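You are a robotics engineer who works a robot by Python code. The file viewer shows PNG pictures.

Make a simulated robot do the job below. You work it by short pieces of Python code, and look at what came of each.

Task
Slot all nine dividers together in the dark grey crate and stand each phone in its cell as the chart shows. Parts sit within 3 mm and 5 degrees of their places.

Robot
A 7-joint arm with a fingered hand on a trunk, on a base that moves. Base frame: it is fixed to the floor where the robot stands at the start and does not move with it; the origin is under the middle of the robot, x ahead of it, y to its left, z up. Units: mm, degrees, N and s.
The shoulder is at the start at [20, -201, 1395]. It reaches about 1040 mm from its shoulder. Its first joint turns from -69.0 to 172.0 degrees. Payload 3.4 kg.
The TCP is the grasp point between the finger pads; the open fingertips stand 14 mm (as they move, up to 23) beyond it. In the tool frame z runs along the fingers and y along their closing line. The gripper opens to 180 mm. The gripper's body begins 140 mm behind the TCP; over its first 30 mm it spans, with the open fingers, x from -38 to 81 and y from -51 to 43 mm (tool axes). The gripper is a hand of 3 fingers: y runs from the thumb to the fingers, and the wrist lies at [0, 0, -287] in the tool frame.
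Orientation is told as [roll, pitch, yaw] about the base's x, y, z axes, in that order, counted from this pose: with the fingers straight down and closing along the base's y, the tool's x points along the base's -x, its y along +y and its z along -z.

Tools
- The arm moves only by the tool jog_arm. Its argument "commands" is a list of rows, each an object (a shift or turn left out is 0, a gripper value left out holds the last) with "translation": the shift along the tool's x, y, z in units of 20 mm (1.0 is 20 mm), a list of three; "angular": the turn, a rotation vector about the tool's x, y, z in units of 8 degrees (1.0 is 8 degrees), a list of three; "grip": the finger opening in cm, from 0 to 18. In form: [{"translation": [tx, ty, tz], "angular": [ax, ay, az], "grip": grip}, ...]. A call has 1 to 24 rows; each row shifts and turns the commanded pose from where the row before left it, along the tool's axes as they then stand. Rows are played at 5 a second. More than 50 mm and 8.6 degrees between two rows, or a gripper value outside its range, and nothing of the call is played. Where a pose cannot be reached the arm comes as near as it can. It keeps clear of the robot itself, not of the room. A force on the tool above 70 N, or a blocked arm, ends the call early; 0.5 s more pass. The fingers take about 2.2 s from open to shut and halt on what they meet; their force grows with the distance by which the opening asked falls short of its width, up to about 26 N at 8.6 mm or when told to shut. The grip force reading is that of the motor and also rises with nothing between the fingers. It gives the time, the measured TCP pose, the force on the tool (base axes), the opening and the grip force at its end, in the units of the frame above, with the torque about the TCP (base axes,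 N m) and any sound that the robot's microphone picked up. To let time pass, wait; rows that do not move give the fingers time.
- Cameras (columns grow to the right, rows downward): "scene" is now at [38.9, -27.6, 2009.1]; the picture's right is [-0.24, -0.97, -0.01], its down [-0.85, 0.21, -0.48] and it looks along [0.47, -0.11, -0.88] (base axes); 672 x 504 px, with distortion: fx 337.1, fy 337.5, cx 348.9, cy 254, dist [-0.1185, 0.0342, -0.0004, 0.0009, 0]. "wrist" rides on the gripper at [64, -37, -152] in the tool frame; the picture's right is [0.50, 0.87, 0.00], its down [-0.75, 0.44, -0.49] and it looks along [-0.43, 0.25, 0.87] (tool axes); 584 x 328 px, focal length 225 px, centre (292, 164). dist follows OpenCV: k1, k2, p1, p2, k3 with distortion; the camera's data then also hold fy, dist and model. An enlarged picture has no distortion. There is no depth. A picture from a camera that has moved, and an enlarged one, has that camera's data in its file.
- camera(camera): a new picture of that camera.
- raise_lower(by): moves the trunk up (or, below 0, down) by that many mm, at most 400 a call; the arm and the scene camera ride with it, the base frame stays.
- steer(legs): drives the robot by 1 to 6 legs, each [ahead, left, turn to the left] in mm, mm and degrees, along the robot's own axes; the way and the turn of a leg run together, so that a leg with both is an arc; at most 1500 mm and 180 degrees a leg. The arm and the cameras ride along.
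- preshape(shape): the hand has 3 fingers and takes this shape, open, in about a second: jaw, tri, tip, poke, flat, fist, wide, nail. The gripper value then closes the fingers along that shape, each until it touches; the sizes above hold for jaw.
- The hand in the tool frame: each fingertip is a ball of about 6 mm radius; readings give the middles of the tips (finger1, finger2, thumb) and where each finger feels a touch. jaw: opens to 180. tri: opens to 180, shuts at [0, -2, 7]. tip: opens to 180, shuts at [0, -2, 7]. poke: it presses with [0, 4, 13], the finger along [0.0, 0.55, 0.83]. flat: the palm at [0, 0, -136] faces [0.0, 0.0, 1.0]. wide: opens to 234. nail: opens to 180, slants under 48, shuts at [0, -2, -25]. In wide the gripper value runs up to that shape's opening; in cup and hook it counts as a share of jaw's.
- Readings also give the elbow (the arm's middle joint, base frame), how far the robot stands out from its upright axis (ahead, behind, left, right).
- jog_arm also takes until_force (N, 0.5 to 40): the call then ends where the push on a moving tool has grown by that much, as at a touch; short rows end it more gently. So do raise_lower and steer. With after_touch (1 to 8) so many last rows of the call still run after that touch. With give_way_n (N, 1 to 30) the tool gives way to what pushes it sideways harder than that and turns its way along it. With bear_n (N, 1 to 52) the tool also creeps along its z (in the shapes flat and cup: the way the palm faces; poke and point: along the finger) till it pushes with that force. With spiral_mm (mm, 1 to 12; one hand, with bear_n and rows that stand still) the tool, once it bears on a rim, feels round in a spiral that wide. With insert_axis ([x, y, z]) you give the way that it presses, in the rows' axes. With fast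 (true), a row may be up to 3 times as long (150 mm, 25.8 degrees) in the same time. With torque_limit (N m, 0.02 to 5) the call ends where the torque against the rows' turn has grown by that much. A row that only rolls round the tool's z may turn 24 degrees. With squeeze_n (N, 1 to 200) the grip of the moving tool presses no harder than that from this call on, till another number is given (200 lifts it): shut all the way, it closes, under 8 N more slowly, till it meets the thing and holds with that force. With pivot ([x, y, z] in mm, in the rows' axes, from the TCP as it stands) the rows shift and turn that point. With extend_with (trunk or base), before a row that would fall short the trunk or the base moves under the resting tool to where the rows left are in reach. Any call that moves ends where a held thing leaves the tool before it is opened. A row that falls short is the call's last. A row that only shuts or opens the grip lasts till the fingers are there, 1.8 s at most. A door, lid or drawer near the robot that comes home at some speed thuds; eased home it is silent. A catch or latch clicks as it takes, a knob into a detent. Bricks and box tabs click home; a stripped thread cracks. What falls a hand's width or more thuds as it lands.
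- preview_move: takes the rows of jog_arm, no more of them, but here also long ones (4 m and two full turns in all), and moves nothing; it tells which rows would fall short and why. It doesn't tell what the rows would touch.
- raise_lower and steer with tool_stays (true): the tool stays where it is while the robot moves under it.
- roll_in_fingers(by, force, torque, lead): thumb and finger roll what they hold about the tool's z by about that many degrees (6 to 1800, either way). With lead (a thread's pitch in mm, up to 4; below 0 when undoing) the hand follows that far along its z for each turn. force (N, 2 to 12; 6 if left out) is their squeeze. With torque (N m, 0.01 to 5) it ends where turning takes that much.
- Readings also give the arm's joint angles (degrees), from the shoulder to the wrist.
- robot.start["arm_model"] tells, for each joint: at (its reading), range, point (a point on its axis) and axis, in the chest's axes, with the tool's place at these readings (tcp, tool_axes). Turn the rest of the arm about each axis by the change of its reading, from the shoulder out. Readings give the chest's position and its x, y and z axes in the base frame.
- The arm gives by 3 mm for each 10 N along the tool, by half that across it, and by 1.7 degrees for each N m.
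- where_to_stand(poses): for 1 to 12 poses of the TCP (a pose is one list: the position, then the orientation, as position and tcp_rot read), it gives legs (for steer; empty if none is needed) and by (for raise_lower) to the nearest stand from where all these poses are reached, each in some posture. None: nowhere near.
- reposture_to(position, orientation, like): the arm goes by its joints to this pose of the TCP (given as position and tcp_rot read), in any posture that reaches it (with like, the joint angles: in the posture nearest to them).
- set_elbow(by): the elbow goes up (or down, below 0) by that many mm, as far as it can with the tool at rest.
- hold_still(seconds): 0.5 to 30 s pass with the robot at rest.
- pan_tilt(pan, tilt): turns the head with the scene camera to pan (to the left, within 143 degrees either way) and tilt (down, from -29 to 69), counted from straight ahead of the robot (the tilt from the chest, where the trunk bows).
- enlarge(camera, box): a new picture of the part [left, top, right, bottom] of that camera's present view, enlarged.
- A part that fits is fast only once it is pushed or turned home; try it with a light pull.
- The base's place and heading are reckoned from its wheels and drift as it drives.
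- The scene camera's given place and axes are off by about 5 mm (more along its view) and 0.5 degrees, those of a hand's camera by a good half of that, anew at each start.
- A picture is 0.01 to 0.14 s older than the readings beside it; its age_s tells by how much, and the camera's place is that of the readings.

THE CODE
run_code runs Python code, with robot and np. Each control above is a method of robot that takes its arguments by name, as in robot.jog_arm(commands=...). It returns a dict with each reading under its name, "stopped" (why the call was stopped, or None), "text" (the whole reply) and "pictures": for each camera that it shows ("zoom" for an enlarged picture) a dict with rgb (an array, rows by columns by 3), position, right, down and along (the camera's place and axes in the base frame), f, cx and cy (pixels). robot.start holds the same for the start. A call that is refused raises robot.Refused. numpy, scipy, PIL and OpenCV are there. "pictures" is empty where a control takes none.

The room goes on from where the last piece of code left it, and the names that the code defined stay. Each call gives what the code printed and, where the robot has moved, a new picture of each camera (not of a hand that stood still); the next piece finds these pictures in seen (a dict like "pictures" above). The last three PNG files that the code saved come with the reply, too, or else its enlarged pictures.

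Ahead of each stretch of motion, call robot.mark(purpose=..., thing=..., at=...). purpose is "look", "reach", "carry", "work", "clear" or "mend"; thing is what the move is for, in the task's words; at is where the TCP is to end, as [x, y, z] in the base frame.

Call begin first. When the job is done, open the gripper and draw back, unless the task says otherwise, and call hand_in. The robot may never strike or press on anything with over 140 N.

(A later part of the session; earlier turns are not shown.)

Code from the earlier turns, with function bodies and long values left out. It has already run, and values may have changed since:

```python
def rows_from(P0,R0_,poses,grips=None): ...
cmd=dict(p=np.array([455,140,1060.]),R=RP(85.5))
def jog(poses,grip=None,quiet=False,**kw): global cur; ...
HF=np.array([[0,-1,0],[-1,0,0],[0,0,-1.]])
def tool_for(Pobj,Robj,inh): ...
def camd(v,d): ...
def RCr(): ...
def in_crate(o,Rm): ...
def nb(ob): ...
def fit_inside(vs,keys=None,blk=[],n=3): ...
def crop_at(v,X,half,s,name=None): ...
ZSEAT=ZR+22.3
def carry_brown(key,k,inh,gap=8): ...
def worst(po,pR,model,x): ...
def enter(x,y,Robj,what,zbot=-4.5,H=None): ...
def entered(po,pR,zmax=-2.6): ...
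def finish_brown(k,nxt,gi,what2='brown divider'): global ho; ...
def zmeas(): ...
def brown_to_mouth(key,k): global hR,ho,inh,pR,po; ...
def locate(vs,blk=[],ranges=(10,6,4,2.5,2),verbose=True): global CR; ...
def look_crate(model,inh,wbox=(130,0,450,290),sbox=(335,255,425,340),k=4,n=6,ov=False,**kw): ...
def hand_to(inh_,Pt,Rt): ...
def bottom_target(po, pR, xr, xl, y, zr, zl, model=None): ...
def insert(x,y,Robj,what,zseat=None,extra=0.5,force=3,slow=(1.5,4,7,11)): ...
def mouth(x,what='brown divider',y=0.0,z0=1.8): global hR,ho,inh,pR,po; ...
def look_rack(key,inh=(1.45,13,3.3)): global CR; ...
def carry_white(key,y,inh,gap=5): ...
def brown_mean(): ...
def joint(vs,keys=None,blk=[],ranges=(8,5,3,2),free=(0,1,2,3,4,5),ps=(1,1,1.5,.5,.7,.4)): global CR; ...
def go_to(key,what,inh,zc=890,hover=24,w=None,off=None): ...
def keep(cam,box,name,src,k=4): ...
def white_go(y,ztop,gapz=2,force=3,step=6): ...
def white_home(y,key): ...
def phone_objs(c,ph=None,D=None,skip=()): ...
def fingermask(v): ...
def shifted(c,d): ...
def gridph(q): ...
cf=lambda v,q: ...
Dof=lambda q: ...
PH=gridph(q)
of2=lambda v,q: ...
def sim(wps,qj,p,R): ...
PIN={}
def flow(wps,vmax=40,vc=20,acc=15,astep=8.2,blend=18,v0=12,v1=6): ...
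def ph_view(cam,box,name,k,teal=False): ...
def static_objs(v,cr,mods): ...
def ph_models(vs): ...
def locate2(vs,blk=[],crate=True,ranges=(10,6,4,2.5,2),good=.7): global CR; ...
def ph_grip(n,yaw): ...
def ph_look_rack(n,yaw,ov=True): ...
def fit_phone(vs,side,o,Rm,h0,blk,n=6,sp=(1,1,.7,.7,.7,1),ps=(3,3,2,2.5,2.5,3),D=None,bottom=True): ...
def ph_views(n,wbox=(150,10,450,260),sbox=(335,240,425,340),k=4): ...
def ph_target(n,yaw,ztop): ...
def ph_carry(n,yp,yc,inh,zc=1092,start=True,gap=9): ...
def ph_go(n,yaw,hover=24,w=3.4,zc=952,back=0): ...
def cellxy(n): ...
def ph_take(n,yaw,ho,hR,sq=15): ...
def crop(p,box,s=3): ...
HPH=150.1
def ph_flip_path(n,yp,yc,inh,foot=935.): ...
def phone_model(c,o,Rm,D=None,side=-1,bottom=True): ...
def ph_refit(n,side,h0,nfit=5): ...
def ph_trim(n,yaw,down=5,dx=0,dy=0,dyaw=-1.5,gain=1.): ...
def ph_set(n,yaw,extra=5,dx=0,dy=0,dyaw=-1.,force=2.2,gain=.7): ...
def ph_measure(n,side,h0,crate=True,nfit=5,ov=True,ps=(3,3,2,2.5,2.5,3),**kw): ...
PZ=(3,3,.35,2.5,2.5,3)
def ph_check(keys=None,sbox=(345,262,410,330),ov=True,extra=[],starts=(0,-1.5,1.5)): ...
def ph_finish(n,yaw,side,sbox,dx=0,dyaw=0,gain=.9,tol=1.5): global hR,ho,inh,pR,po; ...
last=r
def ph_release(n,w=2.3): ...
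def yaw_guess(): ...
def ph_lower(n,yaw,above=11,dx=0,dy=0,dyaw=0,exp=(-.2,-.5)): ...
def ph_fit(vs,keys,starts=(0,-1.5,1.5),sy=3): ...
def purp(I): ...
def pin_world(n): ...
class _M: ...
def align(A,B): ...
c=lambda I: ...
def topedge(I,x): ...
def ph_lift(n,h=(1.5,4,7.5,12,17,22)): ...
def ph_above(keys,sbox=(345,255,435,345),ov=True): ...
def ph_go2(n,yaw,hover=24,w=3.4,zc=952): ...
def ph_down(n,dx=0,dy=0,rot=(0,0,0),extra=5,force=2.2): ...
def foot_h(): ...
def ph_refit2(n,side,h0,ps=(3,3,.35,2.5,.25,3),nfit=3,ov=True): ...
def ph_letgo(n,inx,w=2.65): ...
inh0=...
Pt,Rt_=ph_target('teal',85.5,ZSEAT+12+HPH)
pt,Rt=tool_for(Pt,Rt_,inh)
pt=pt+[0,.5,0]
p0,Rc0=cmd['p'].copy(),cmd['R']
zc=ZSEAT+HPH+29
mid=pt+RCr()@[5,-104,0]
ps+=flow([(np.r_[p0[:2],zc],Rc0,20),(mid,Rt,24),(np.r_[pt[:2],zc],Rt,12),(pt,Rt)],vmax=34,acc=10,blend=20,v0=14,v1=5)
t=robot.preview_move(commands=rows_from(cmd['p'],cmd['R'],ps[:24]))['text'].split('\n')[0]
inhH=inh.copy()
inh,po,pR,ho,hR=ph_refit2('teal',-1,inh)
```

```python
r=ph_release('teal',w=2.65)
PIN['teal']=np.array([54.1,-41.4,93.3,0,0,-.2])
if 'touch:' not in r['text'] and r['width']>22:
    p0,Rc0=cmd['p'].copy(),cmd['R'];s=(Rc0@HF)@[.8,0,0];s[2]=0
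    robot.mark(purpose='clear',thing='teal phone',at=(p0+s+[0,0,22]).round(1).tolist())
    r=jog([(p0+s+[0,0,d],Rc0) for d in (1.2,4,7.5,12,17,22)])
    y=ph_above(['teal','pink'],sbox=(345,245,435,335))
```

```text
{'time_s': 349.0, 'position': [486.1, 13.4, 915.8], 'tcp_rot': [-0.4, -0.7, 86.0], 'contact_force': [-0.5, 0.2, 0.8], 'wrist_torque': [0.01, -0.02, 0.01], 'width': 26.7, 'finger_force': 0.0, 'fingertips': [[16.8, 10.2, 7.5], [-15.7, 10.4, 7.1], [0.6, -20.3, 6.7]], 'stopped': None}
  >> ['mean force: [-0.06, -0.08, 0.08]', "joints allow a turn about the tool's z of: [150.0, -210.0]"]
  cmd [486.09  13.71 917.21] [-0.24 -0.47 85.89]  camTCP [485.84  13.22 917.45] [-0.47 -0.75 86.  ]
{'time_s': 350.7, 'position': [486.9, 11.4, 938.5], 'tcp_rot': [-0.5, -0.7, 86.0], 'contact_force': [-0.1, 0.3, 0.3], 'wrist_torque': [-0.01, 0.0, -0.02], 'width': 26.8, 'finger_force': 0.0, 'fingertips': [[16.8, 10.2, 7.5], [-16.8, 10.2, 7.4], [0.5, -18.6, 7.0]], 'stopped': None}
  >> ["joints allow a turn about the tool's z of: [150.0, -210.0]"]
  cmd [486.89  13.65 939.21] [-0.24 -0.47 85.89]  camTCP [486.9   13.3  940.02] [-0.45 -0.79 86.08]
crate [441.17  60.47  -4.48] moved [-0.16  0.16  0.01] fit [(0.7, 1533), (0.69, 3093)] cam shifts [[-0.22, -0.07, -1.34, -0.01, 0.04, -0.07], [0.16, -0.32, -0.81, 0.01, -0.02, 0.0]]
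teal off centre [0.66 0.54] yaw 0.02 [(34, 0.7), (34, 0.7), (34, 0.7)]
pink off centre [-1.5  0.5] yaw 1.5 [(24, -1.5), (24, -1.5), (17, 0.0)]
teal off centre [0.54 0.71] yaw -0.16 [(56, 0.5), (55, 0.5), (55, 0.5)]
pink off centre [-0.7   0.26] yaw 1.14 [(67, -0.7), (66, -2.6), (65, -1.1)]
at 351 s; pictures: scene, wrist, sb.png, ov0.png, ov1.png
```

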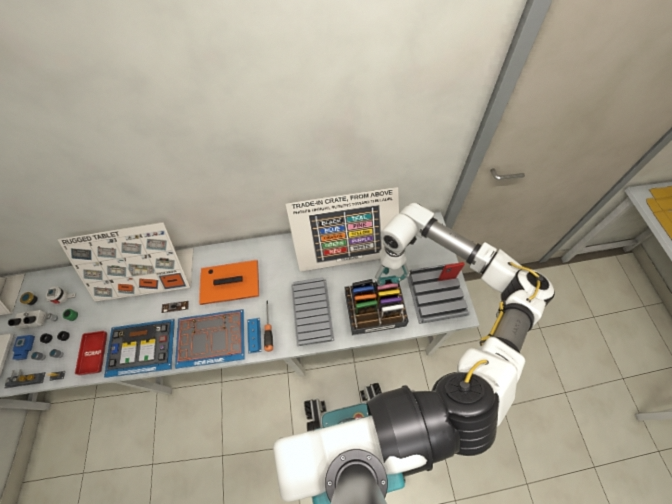

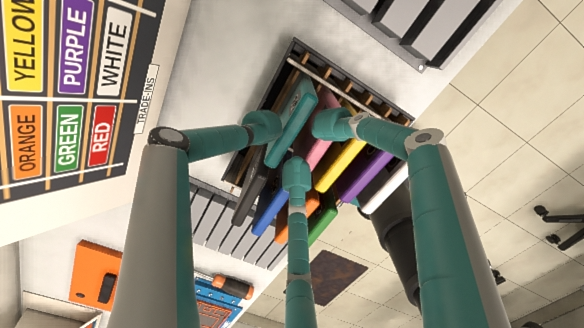

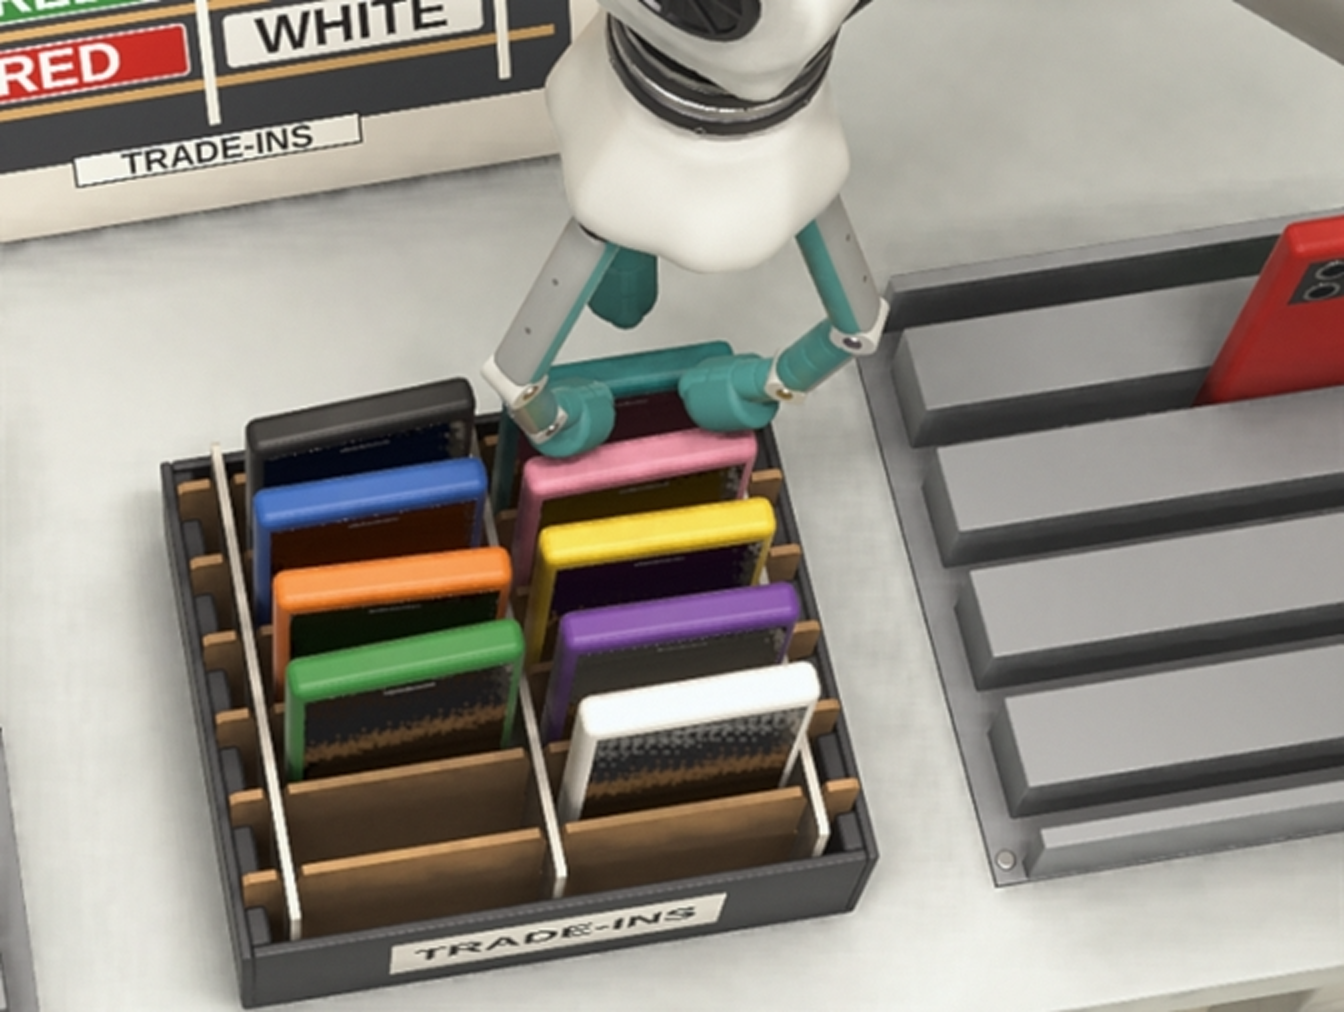

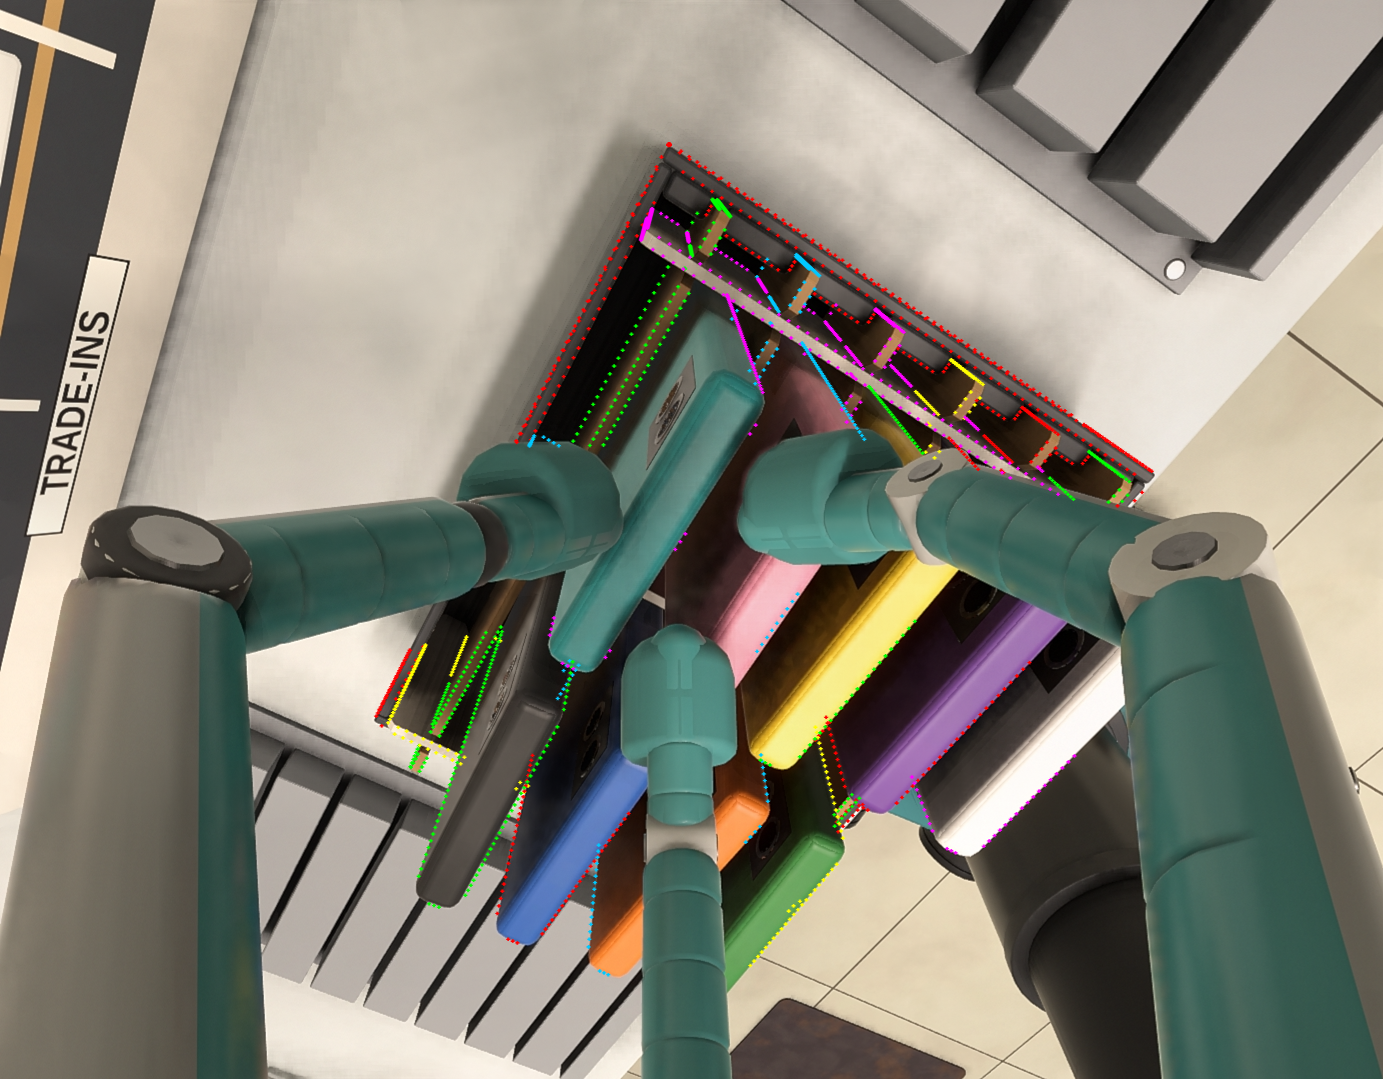

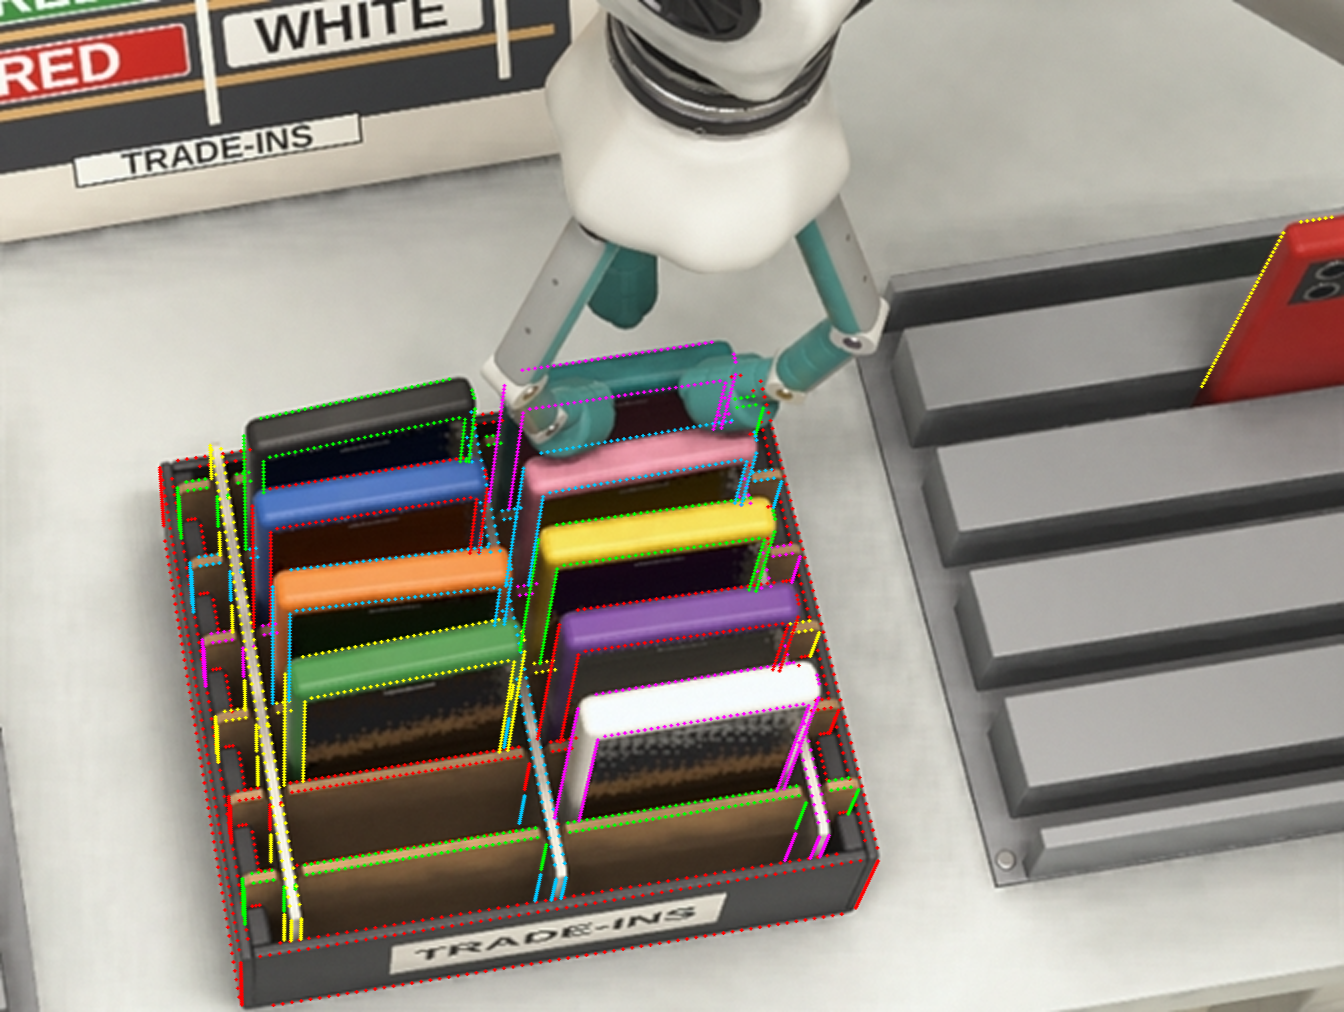

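```python
PIN['pink']=np.array([25.4,-41.6,93.3,0,0,1.45])
r=ph_go2('red',85.5)
ho,hR=ph_look_rack('red',85.5)
print(last['joint angles'])
```

```text
10 every row is in reach
{'time_s': 353.1, 'position': [476.3, -244.5, 938.4], 'tcp_rot': [-0.1, 0.0, 85.6], 'contact_force': [-0.5, 0.3, 0.3], 'wrist_torque': [0.03, -0.02, 0.03], 'width': 34.0, 'finger_force': 0.0, 'fingertips': [[19.7, 10.7, 8.3], [-20.0, 10.9, 6.7], [0.6, -23.2, 6.8]], 'stopped': None}
  >> ["joints allow a turn about the tool's z of: [160.0, -180.0]"]
  cmd [ 477.15 -243.16  940.  ] [ 0.    0.   85.56]  camTCP [ 476.76 -244.18  938.59] [-0.13 -0.06 85.52]
crate [441.17  60.47  -4.48] moved [0. 0. 0.] fit [(0.83, 909)] cam shifts [[-0.36, 2.56, 0.65, 0.12, 0.18, -0.03]]
hand-cmd [-1.19  1.89 -0.53] to go [  1.19  -1.59 -22.67] rot [-0.17 -0.05  0.07]
[46.2, 73.5, -57.8, 80.3, -100.0, 77.8, 9.2]
at 353 s; pictures: scene, wrist, wa.png, ov0.png
```

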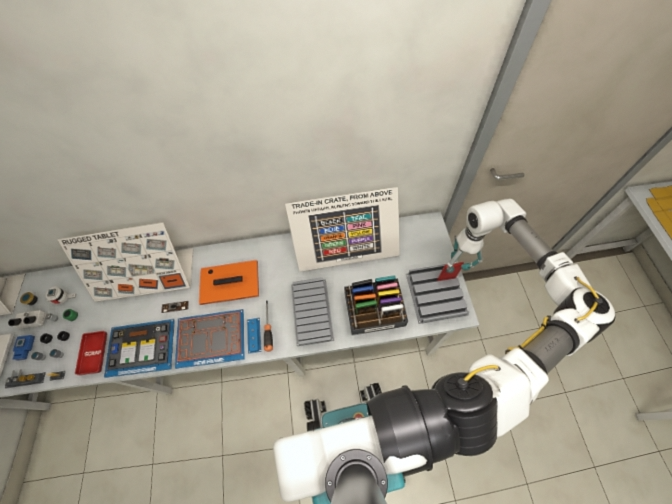

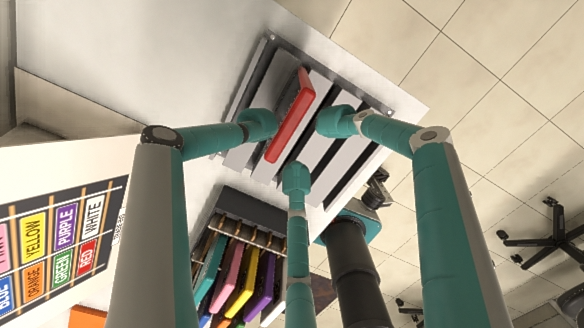

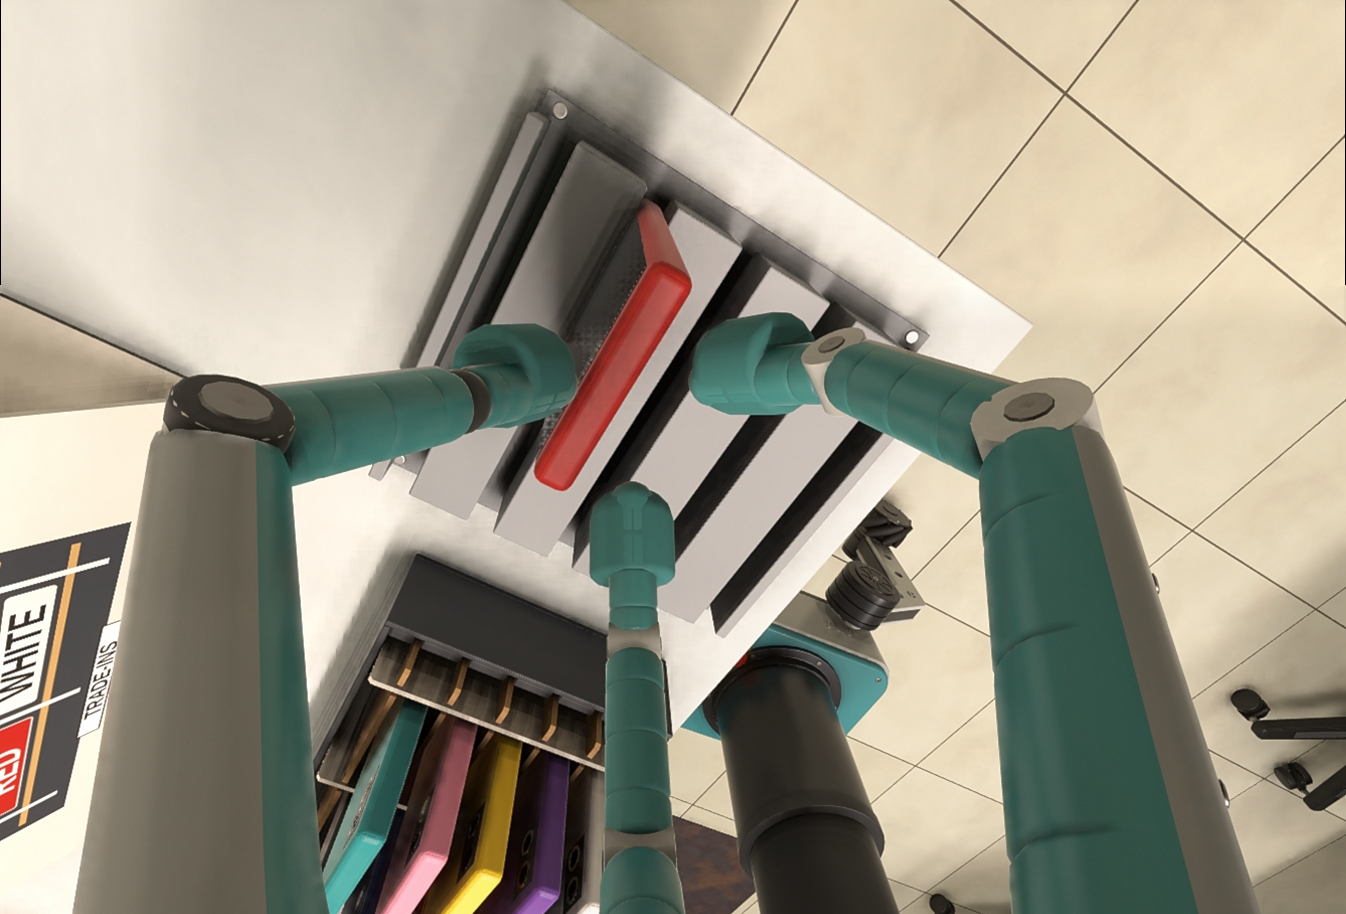

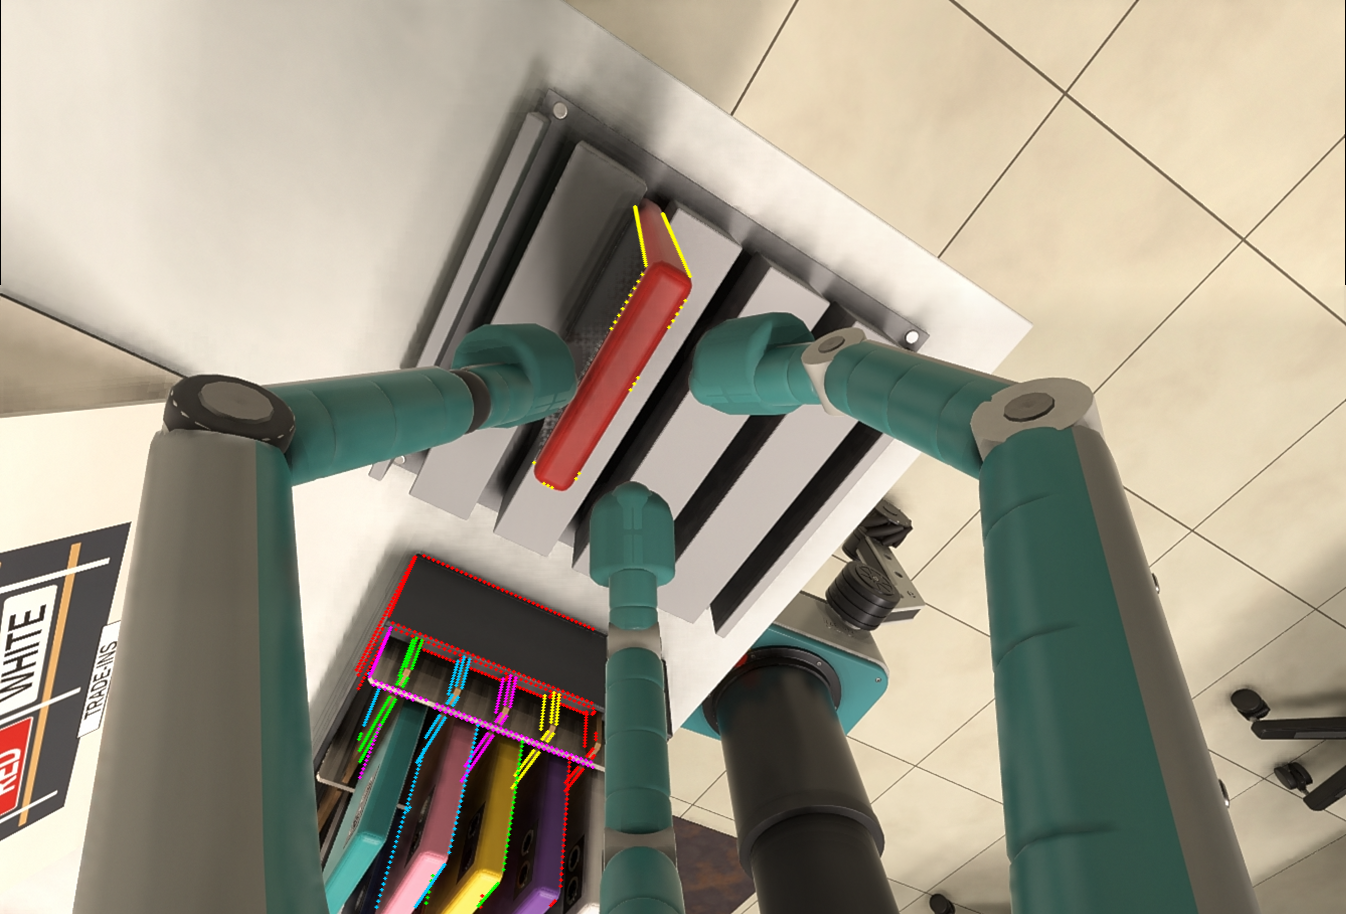

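```python
ok=ph_take('red',85.5,ho+[-.5,-.6,0],hR);print(ok)
if ok:
    pb=PH.pop('red')
    inh0,po,pR,ho,hR=ph_measure('red',1,[5.3,0.8,1.2,0,0,yaw_guess()],crate=False,sbox=(410,235,500,315),nfit=3,ov=True)
```

```text
{'time_s': 354.7, 'position': [478.6, -247.2, 917.0], 'tcp_rot': [-0.1, 0.0, 85.6], 'contact_force': [0.9, -0.1, 0.3], 'wrist_torque': [0.0, 0.0, -0.01], 'width': 34.0, 'finger_force': 0.1, 'fingertips': [[19.7, 10.7, 8.3], [-20.0, 10.9, 6.7], [0.6, -23.2, 6.8]], 'stopped': None}
  >> ["joints allow a turn about the tool's z of: [160.0, -180.0]"]
  cmd [ 478.84 -244.15  917.33] [ 0.    0.   85.56]  camTCP [ 478.3  -246.1   918.25] [-0.14  0.05 85.58]
{'time_s': 357.1, 'position': [478.5, -247.2, 916.5], 'tcp_rot': [-0.1, 0.0, 85.6], 'contact_force': [0.4, -0.4, 0.2], 'wrist_torque': [0.02, 0.02, 0.01], 'width': 13.2, 'finger_force': 14.7, 'fingertips': [[2.7, 4.2, 7.7], [-5.2, 3.7, 5.8], [-0.6, -17.4, 7.3]], 'stopped': None}
  >> ['mean force: [0.02, -0.43, -0.02]', 'touch: [[1.5, 1.6, 6.7], -, [0.1, -12.4, 6.0]]', "joints allow a turn about the tool's z of: [160.0, -180.0]"]
  cmd [ 478.84 -244.15  917.33] [ 0.    0.   85.56]  camTCP [ 477.97 -245.57  917.01] [-0.05  0.05 85.57]
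True
crate [441.17  60.47  -4.48] moved [0. 0. 0.] fit [(0.83, 597), (0.84, 74)] cam shifts [[0.16, 2.52, -0.44, 0.12, -0.01, -0.05], [0.11, 0.19, 0.0, 0.01, -0.0, 0.0]]
     107 [(0.91, 146), (0.5, 95)] [ 6.75  0.96  0.85  0.18  1.21 -0.71]
     107 [(0.9, 146), (0.5, 95)] [ 6.75  0.96  0.85  0.18  1.21 -0.71]
     77 [(0.68, 149), (0.51, 95)] [ 5.92  1.76  2.77 -0.73  0.09 -0.84]
     sd [0.06 0.11 0.23 0.16 0.16 0.08]
hand-cmd [-0.63  1.44 -0.63] top in crate [  67.39 -298.39   91.24] [ 0.25  1.16 -0.71] bottom [  64.35 -297.69  -58.83] cell [-53.7   42.45]
at 357 s; pictures: scene, wrist, sb.png, ov0.png, ov1.png
```

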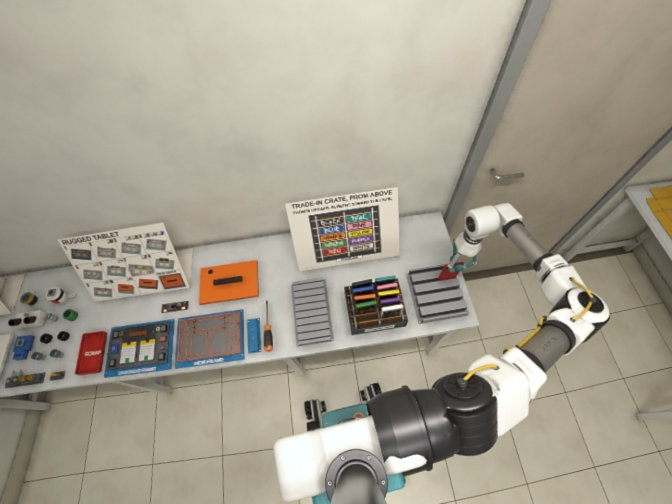

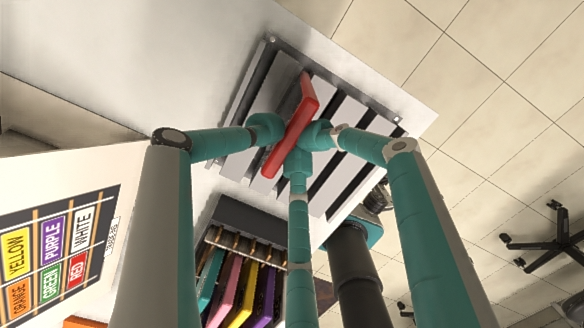

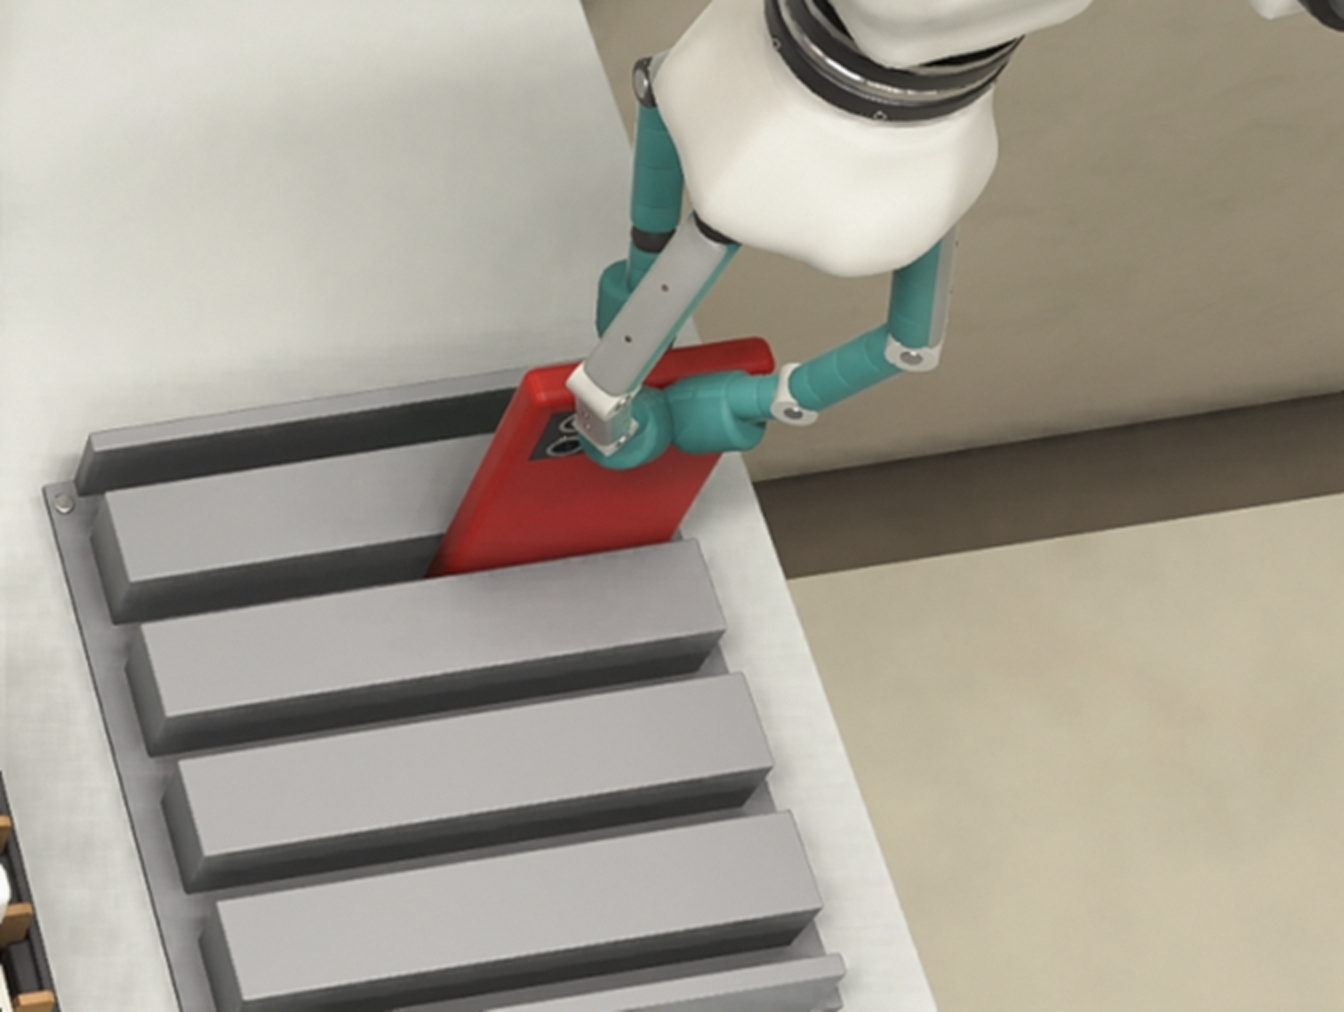

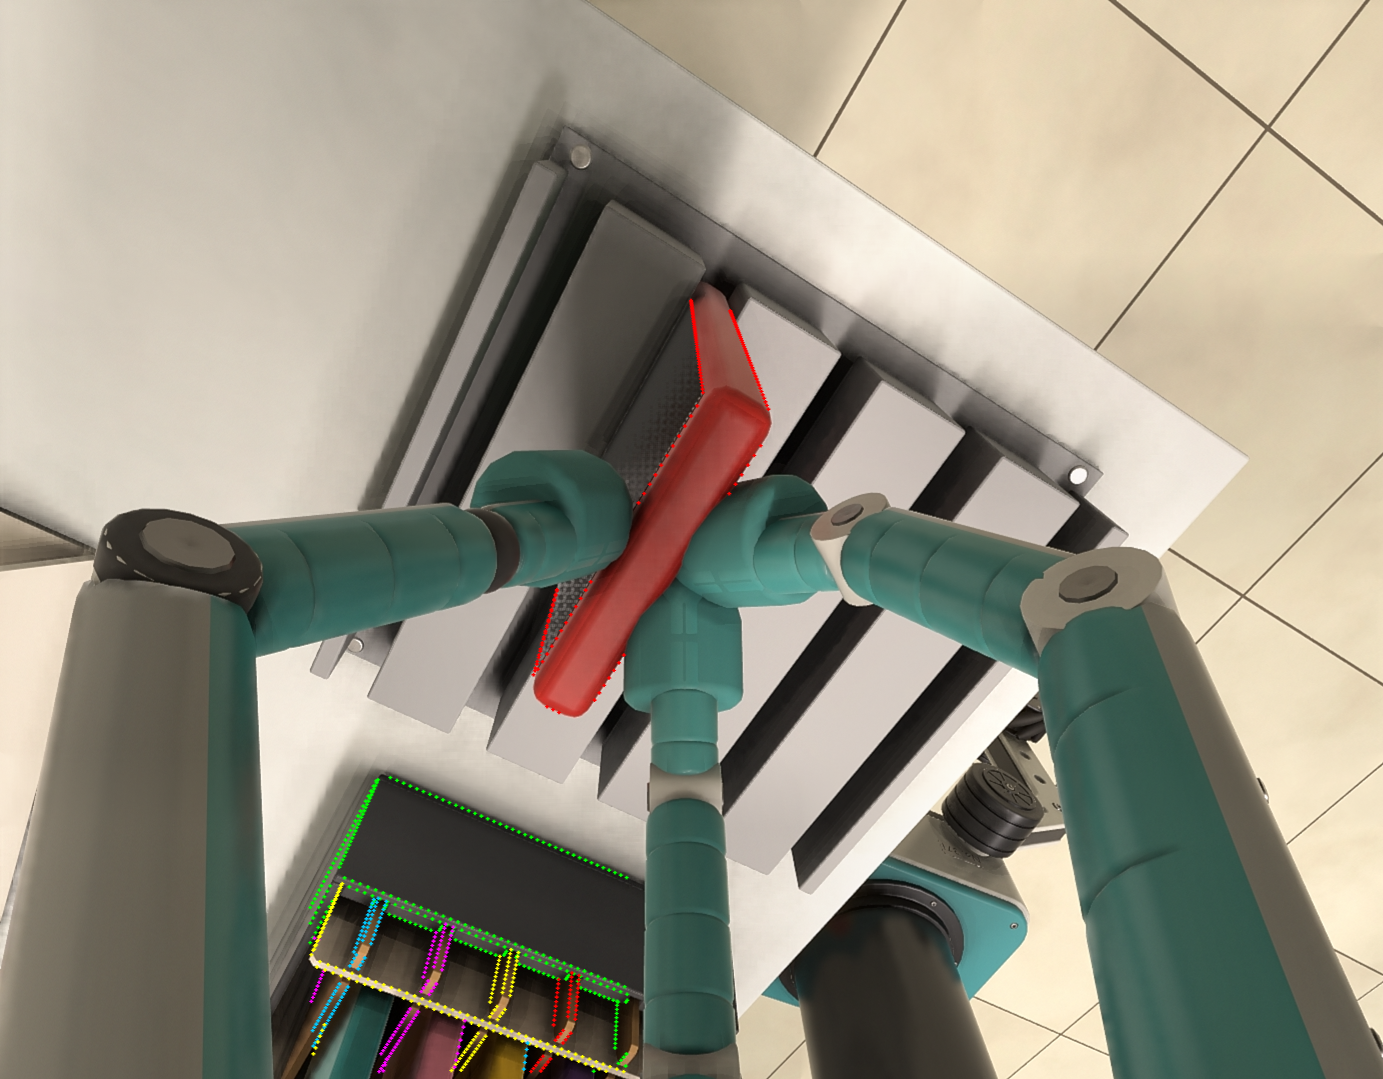

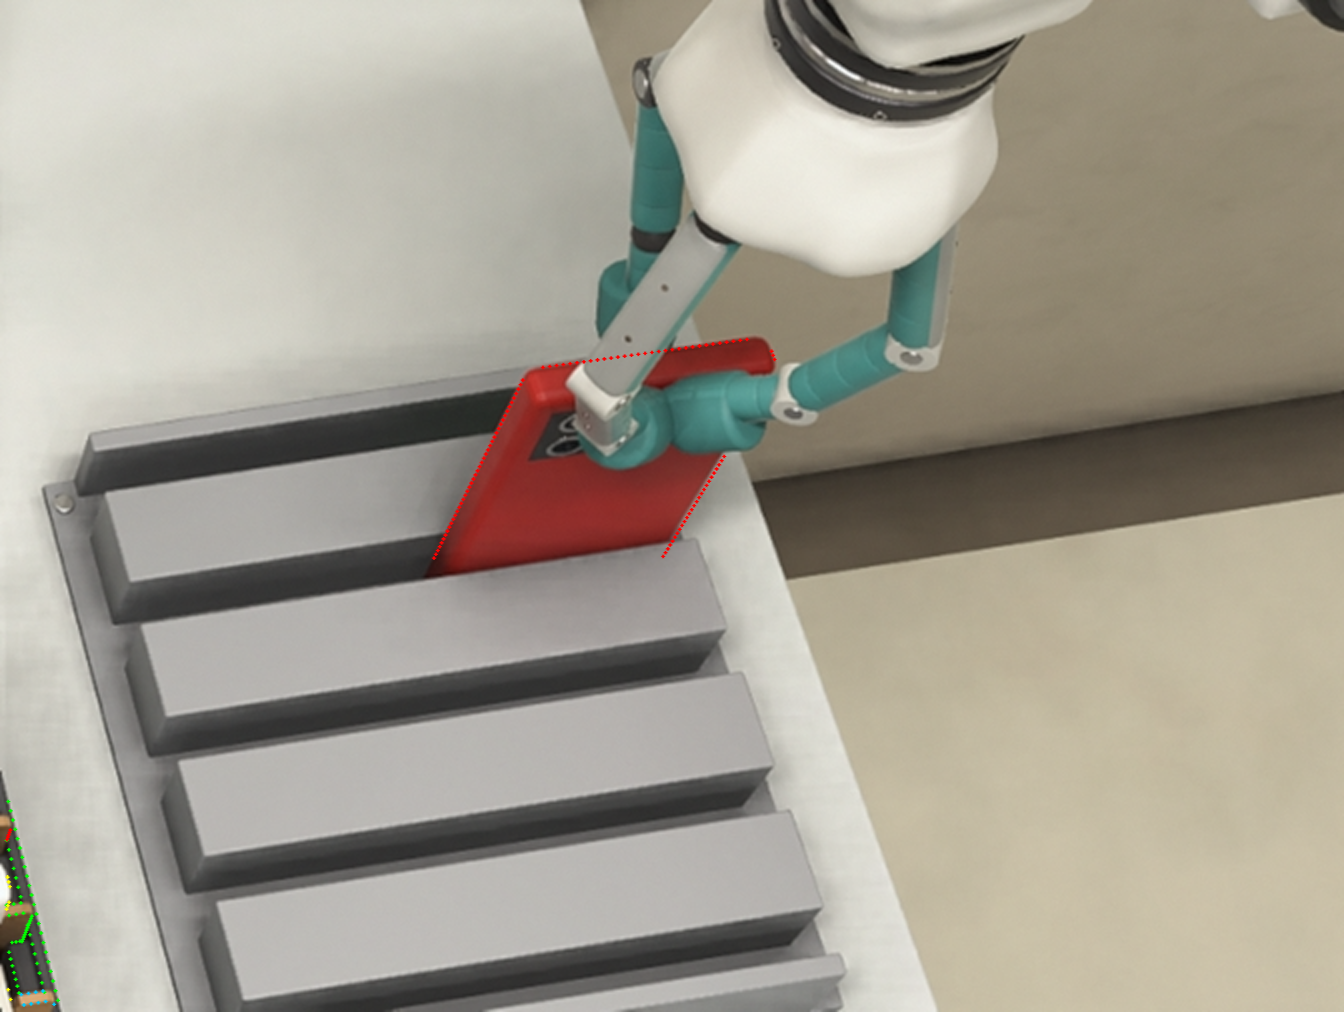

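```python
inh=np.array([6.7,1.0,.9,-.4,.3,-2.])
ps=ph_flip_path('red',85.5,265.5,inh,foot=938.)
if ps is not None:
    r=jog(ps)
    print(yaw_guess(),last['joint angles'])
    h0=inh.copy();h0[5]=yaw_guess()
    inh,po,pR,ho,hR=ph_measure('red',1,h0,sbox=(330,240,430,345),ps=(3,3,.8,2.5,2.5,3))
```

```text
max turn 8.520022831233137 max step 37.96141768505663 left to turn 7.592143050268987
every row is in reach
{'time_s': 363.0, 'position': [399.4, 107.7, 1088.5], 'tcp_rot': [-0.5, -0.3, -100.1], 'contact_force': [0.2, 0.2, -1.8], 'wrist_torque': [0.02, -0.02, 0.02], 'width': 13.2, 'finger_force': 15.0, 'fingertips': [[2.7, 4.2, 7.7], [-5.2, 3.7, 5.8], [-0.6, -17.4, 7.3]], 'stopped': None}
  >> ['touch: [-, -, [0.2, -12.4, 6.2]]', "joints allow a turn about the tool's z of: [280.0, -60.0]"]
  cmd [ 397.68  107.69 1087.16] [  -0.31   -0.39 -100.08]  camTCP [ 396.98  105.24 1088.84] [  -0.53   -0.24 -100.27]
-1.625 [68.8, 50.2, -66.5, 117.9, -98.6, 102.7, -105.7]
crate [440.69  60.58  -4.5 ] moved [-0.48  0.11 -0.01] fit [(0.76, 1720), (0.7, 2378)] cam shifts [[0.33, 0.18, -0.73, 0.03, 0.01, 0.11], [0.07, -0.15, -0.77, 0.01, 0.01, -0.01]]
     188 [(0.83, 182), (0.66, 257)] [ 6.49  0.97 -0.58 -1.16  0.84 -0.97]
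     186 [(0.83, 182), (0.65, 257)] [ 6.49  0.97 -0.57 -1.16  0.84 -0.97]
     180 [(0.83, 182), (0.62, 257)] [ 6.16  1.34  0.21 -1.33  0.62 -1.14]
     sd [0.07 0.09 0.31 0.06 0.04 0.08]
hand-cmd [-0.28 -2.13  0.91] top in crate [-53.24  41.12 261.24] [ -0.93   0.29 173.37] bottom [-52.2   43.46 111.16] cell [-53.7   42.45]
at 363 s; pictures: scene, wrist, sb.png, ov0.png, ov1.png
```

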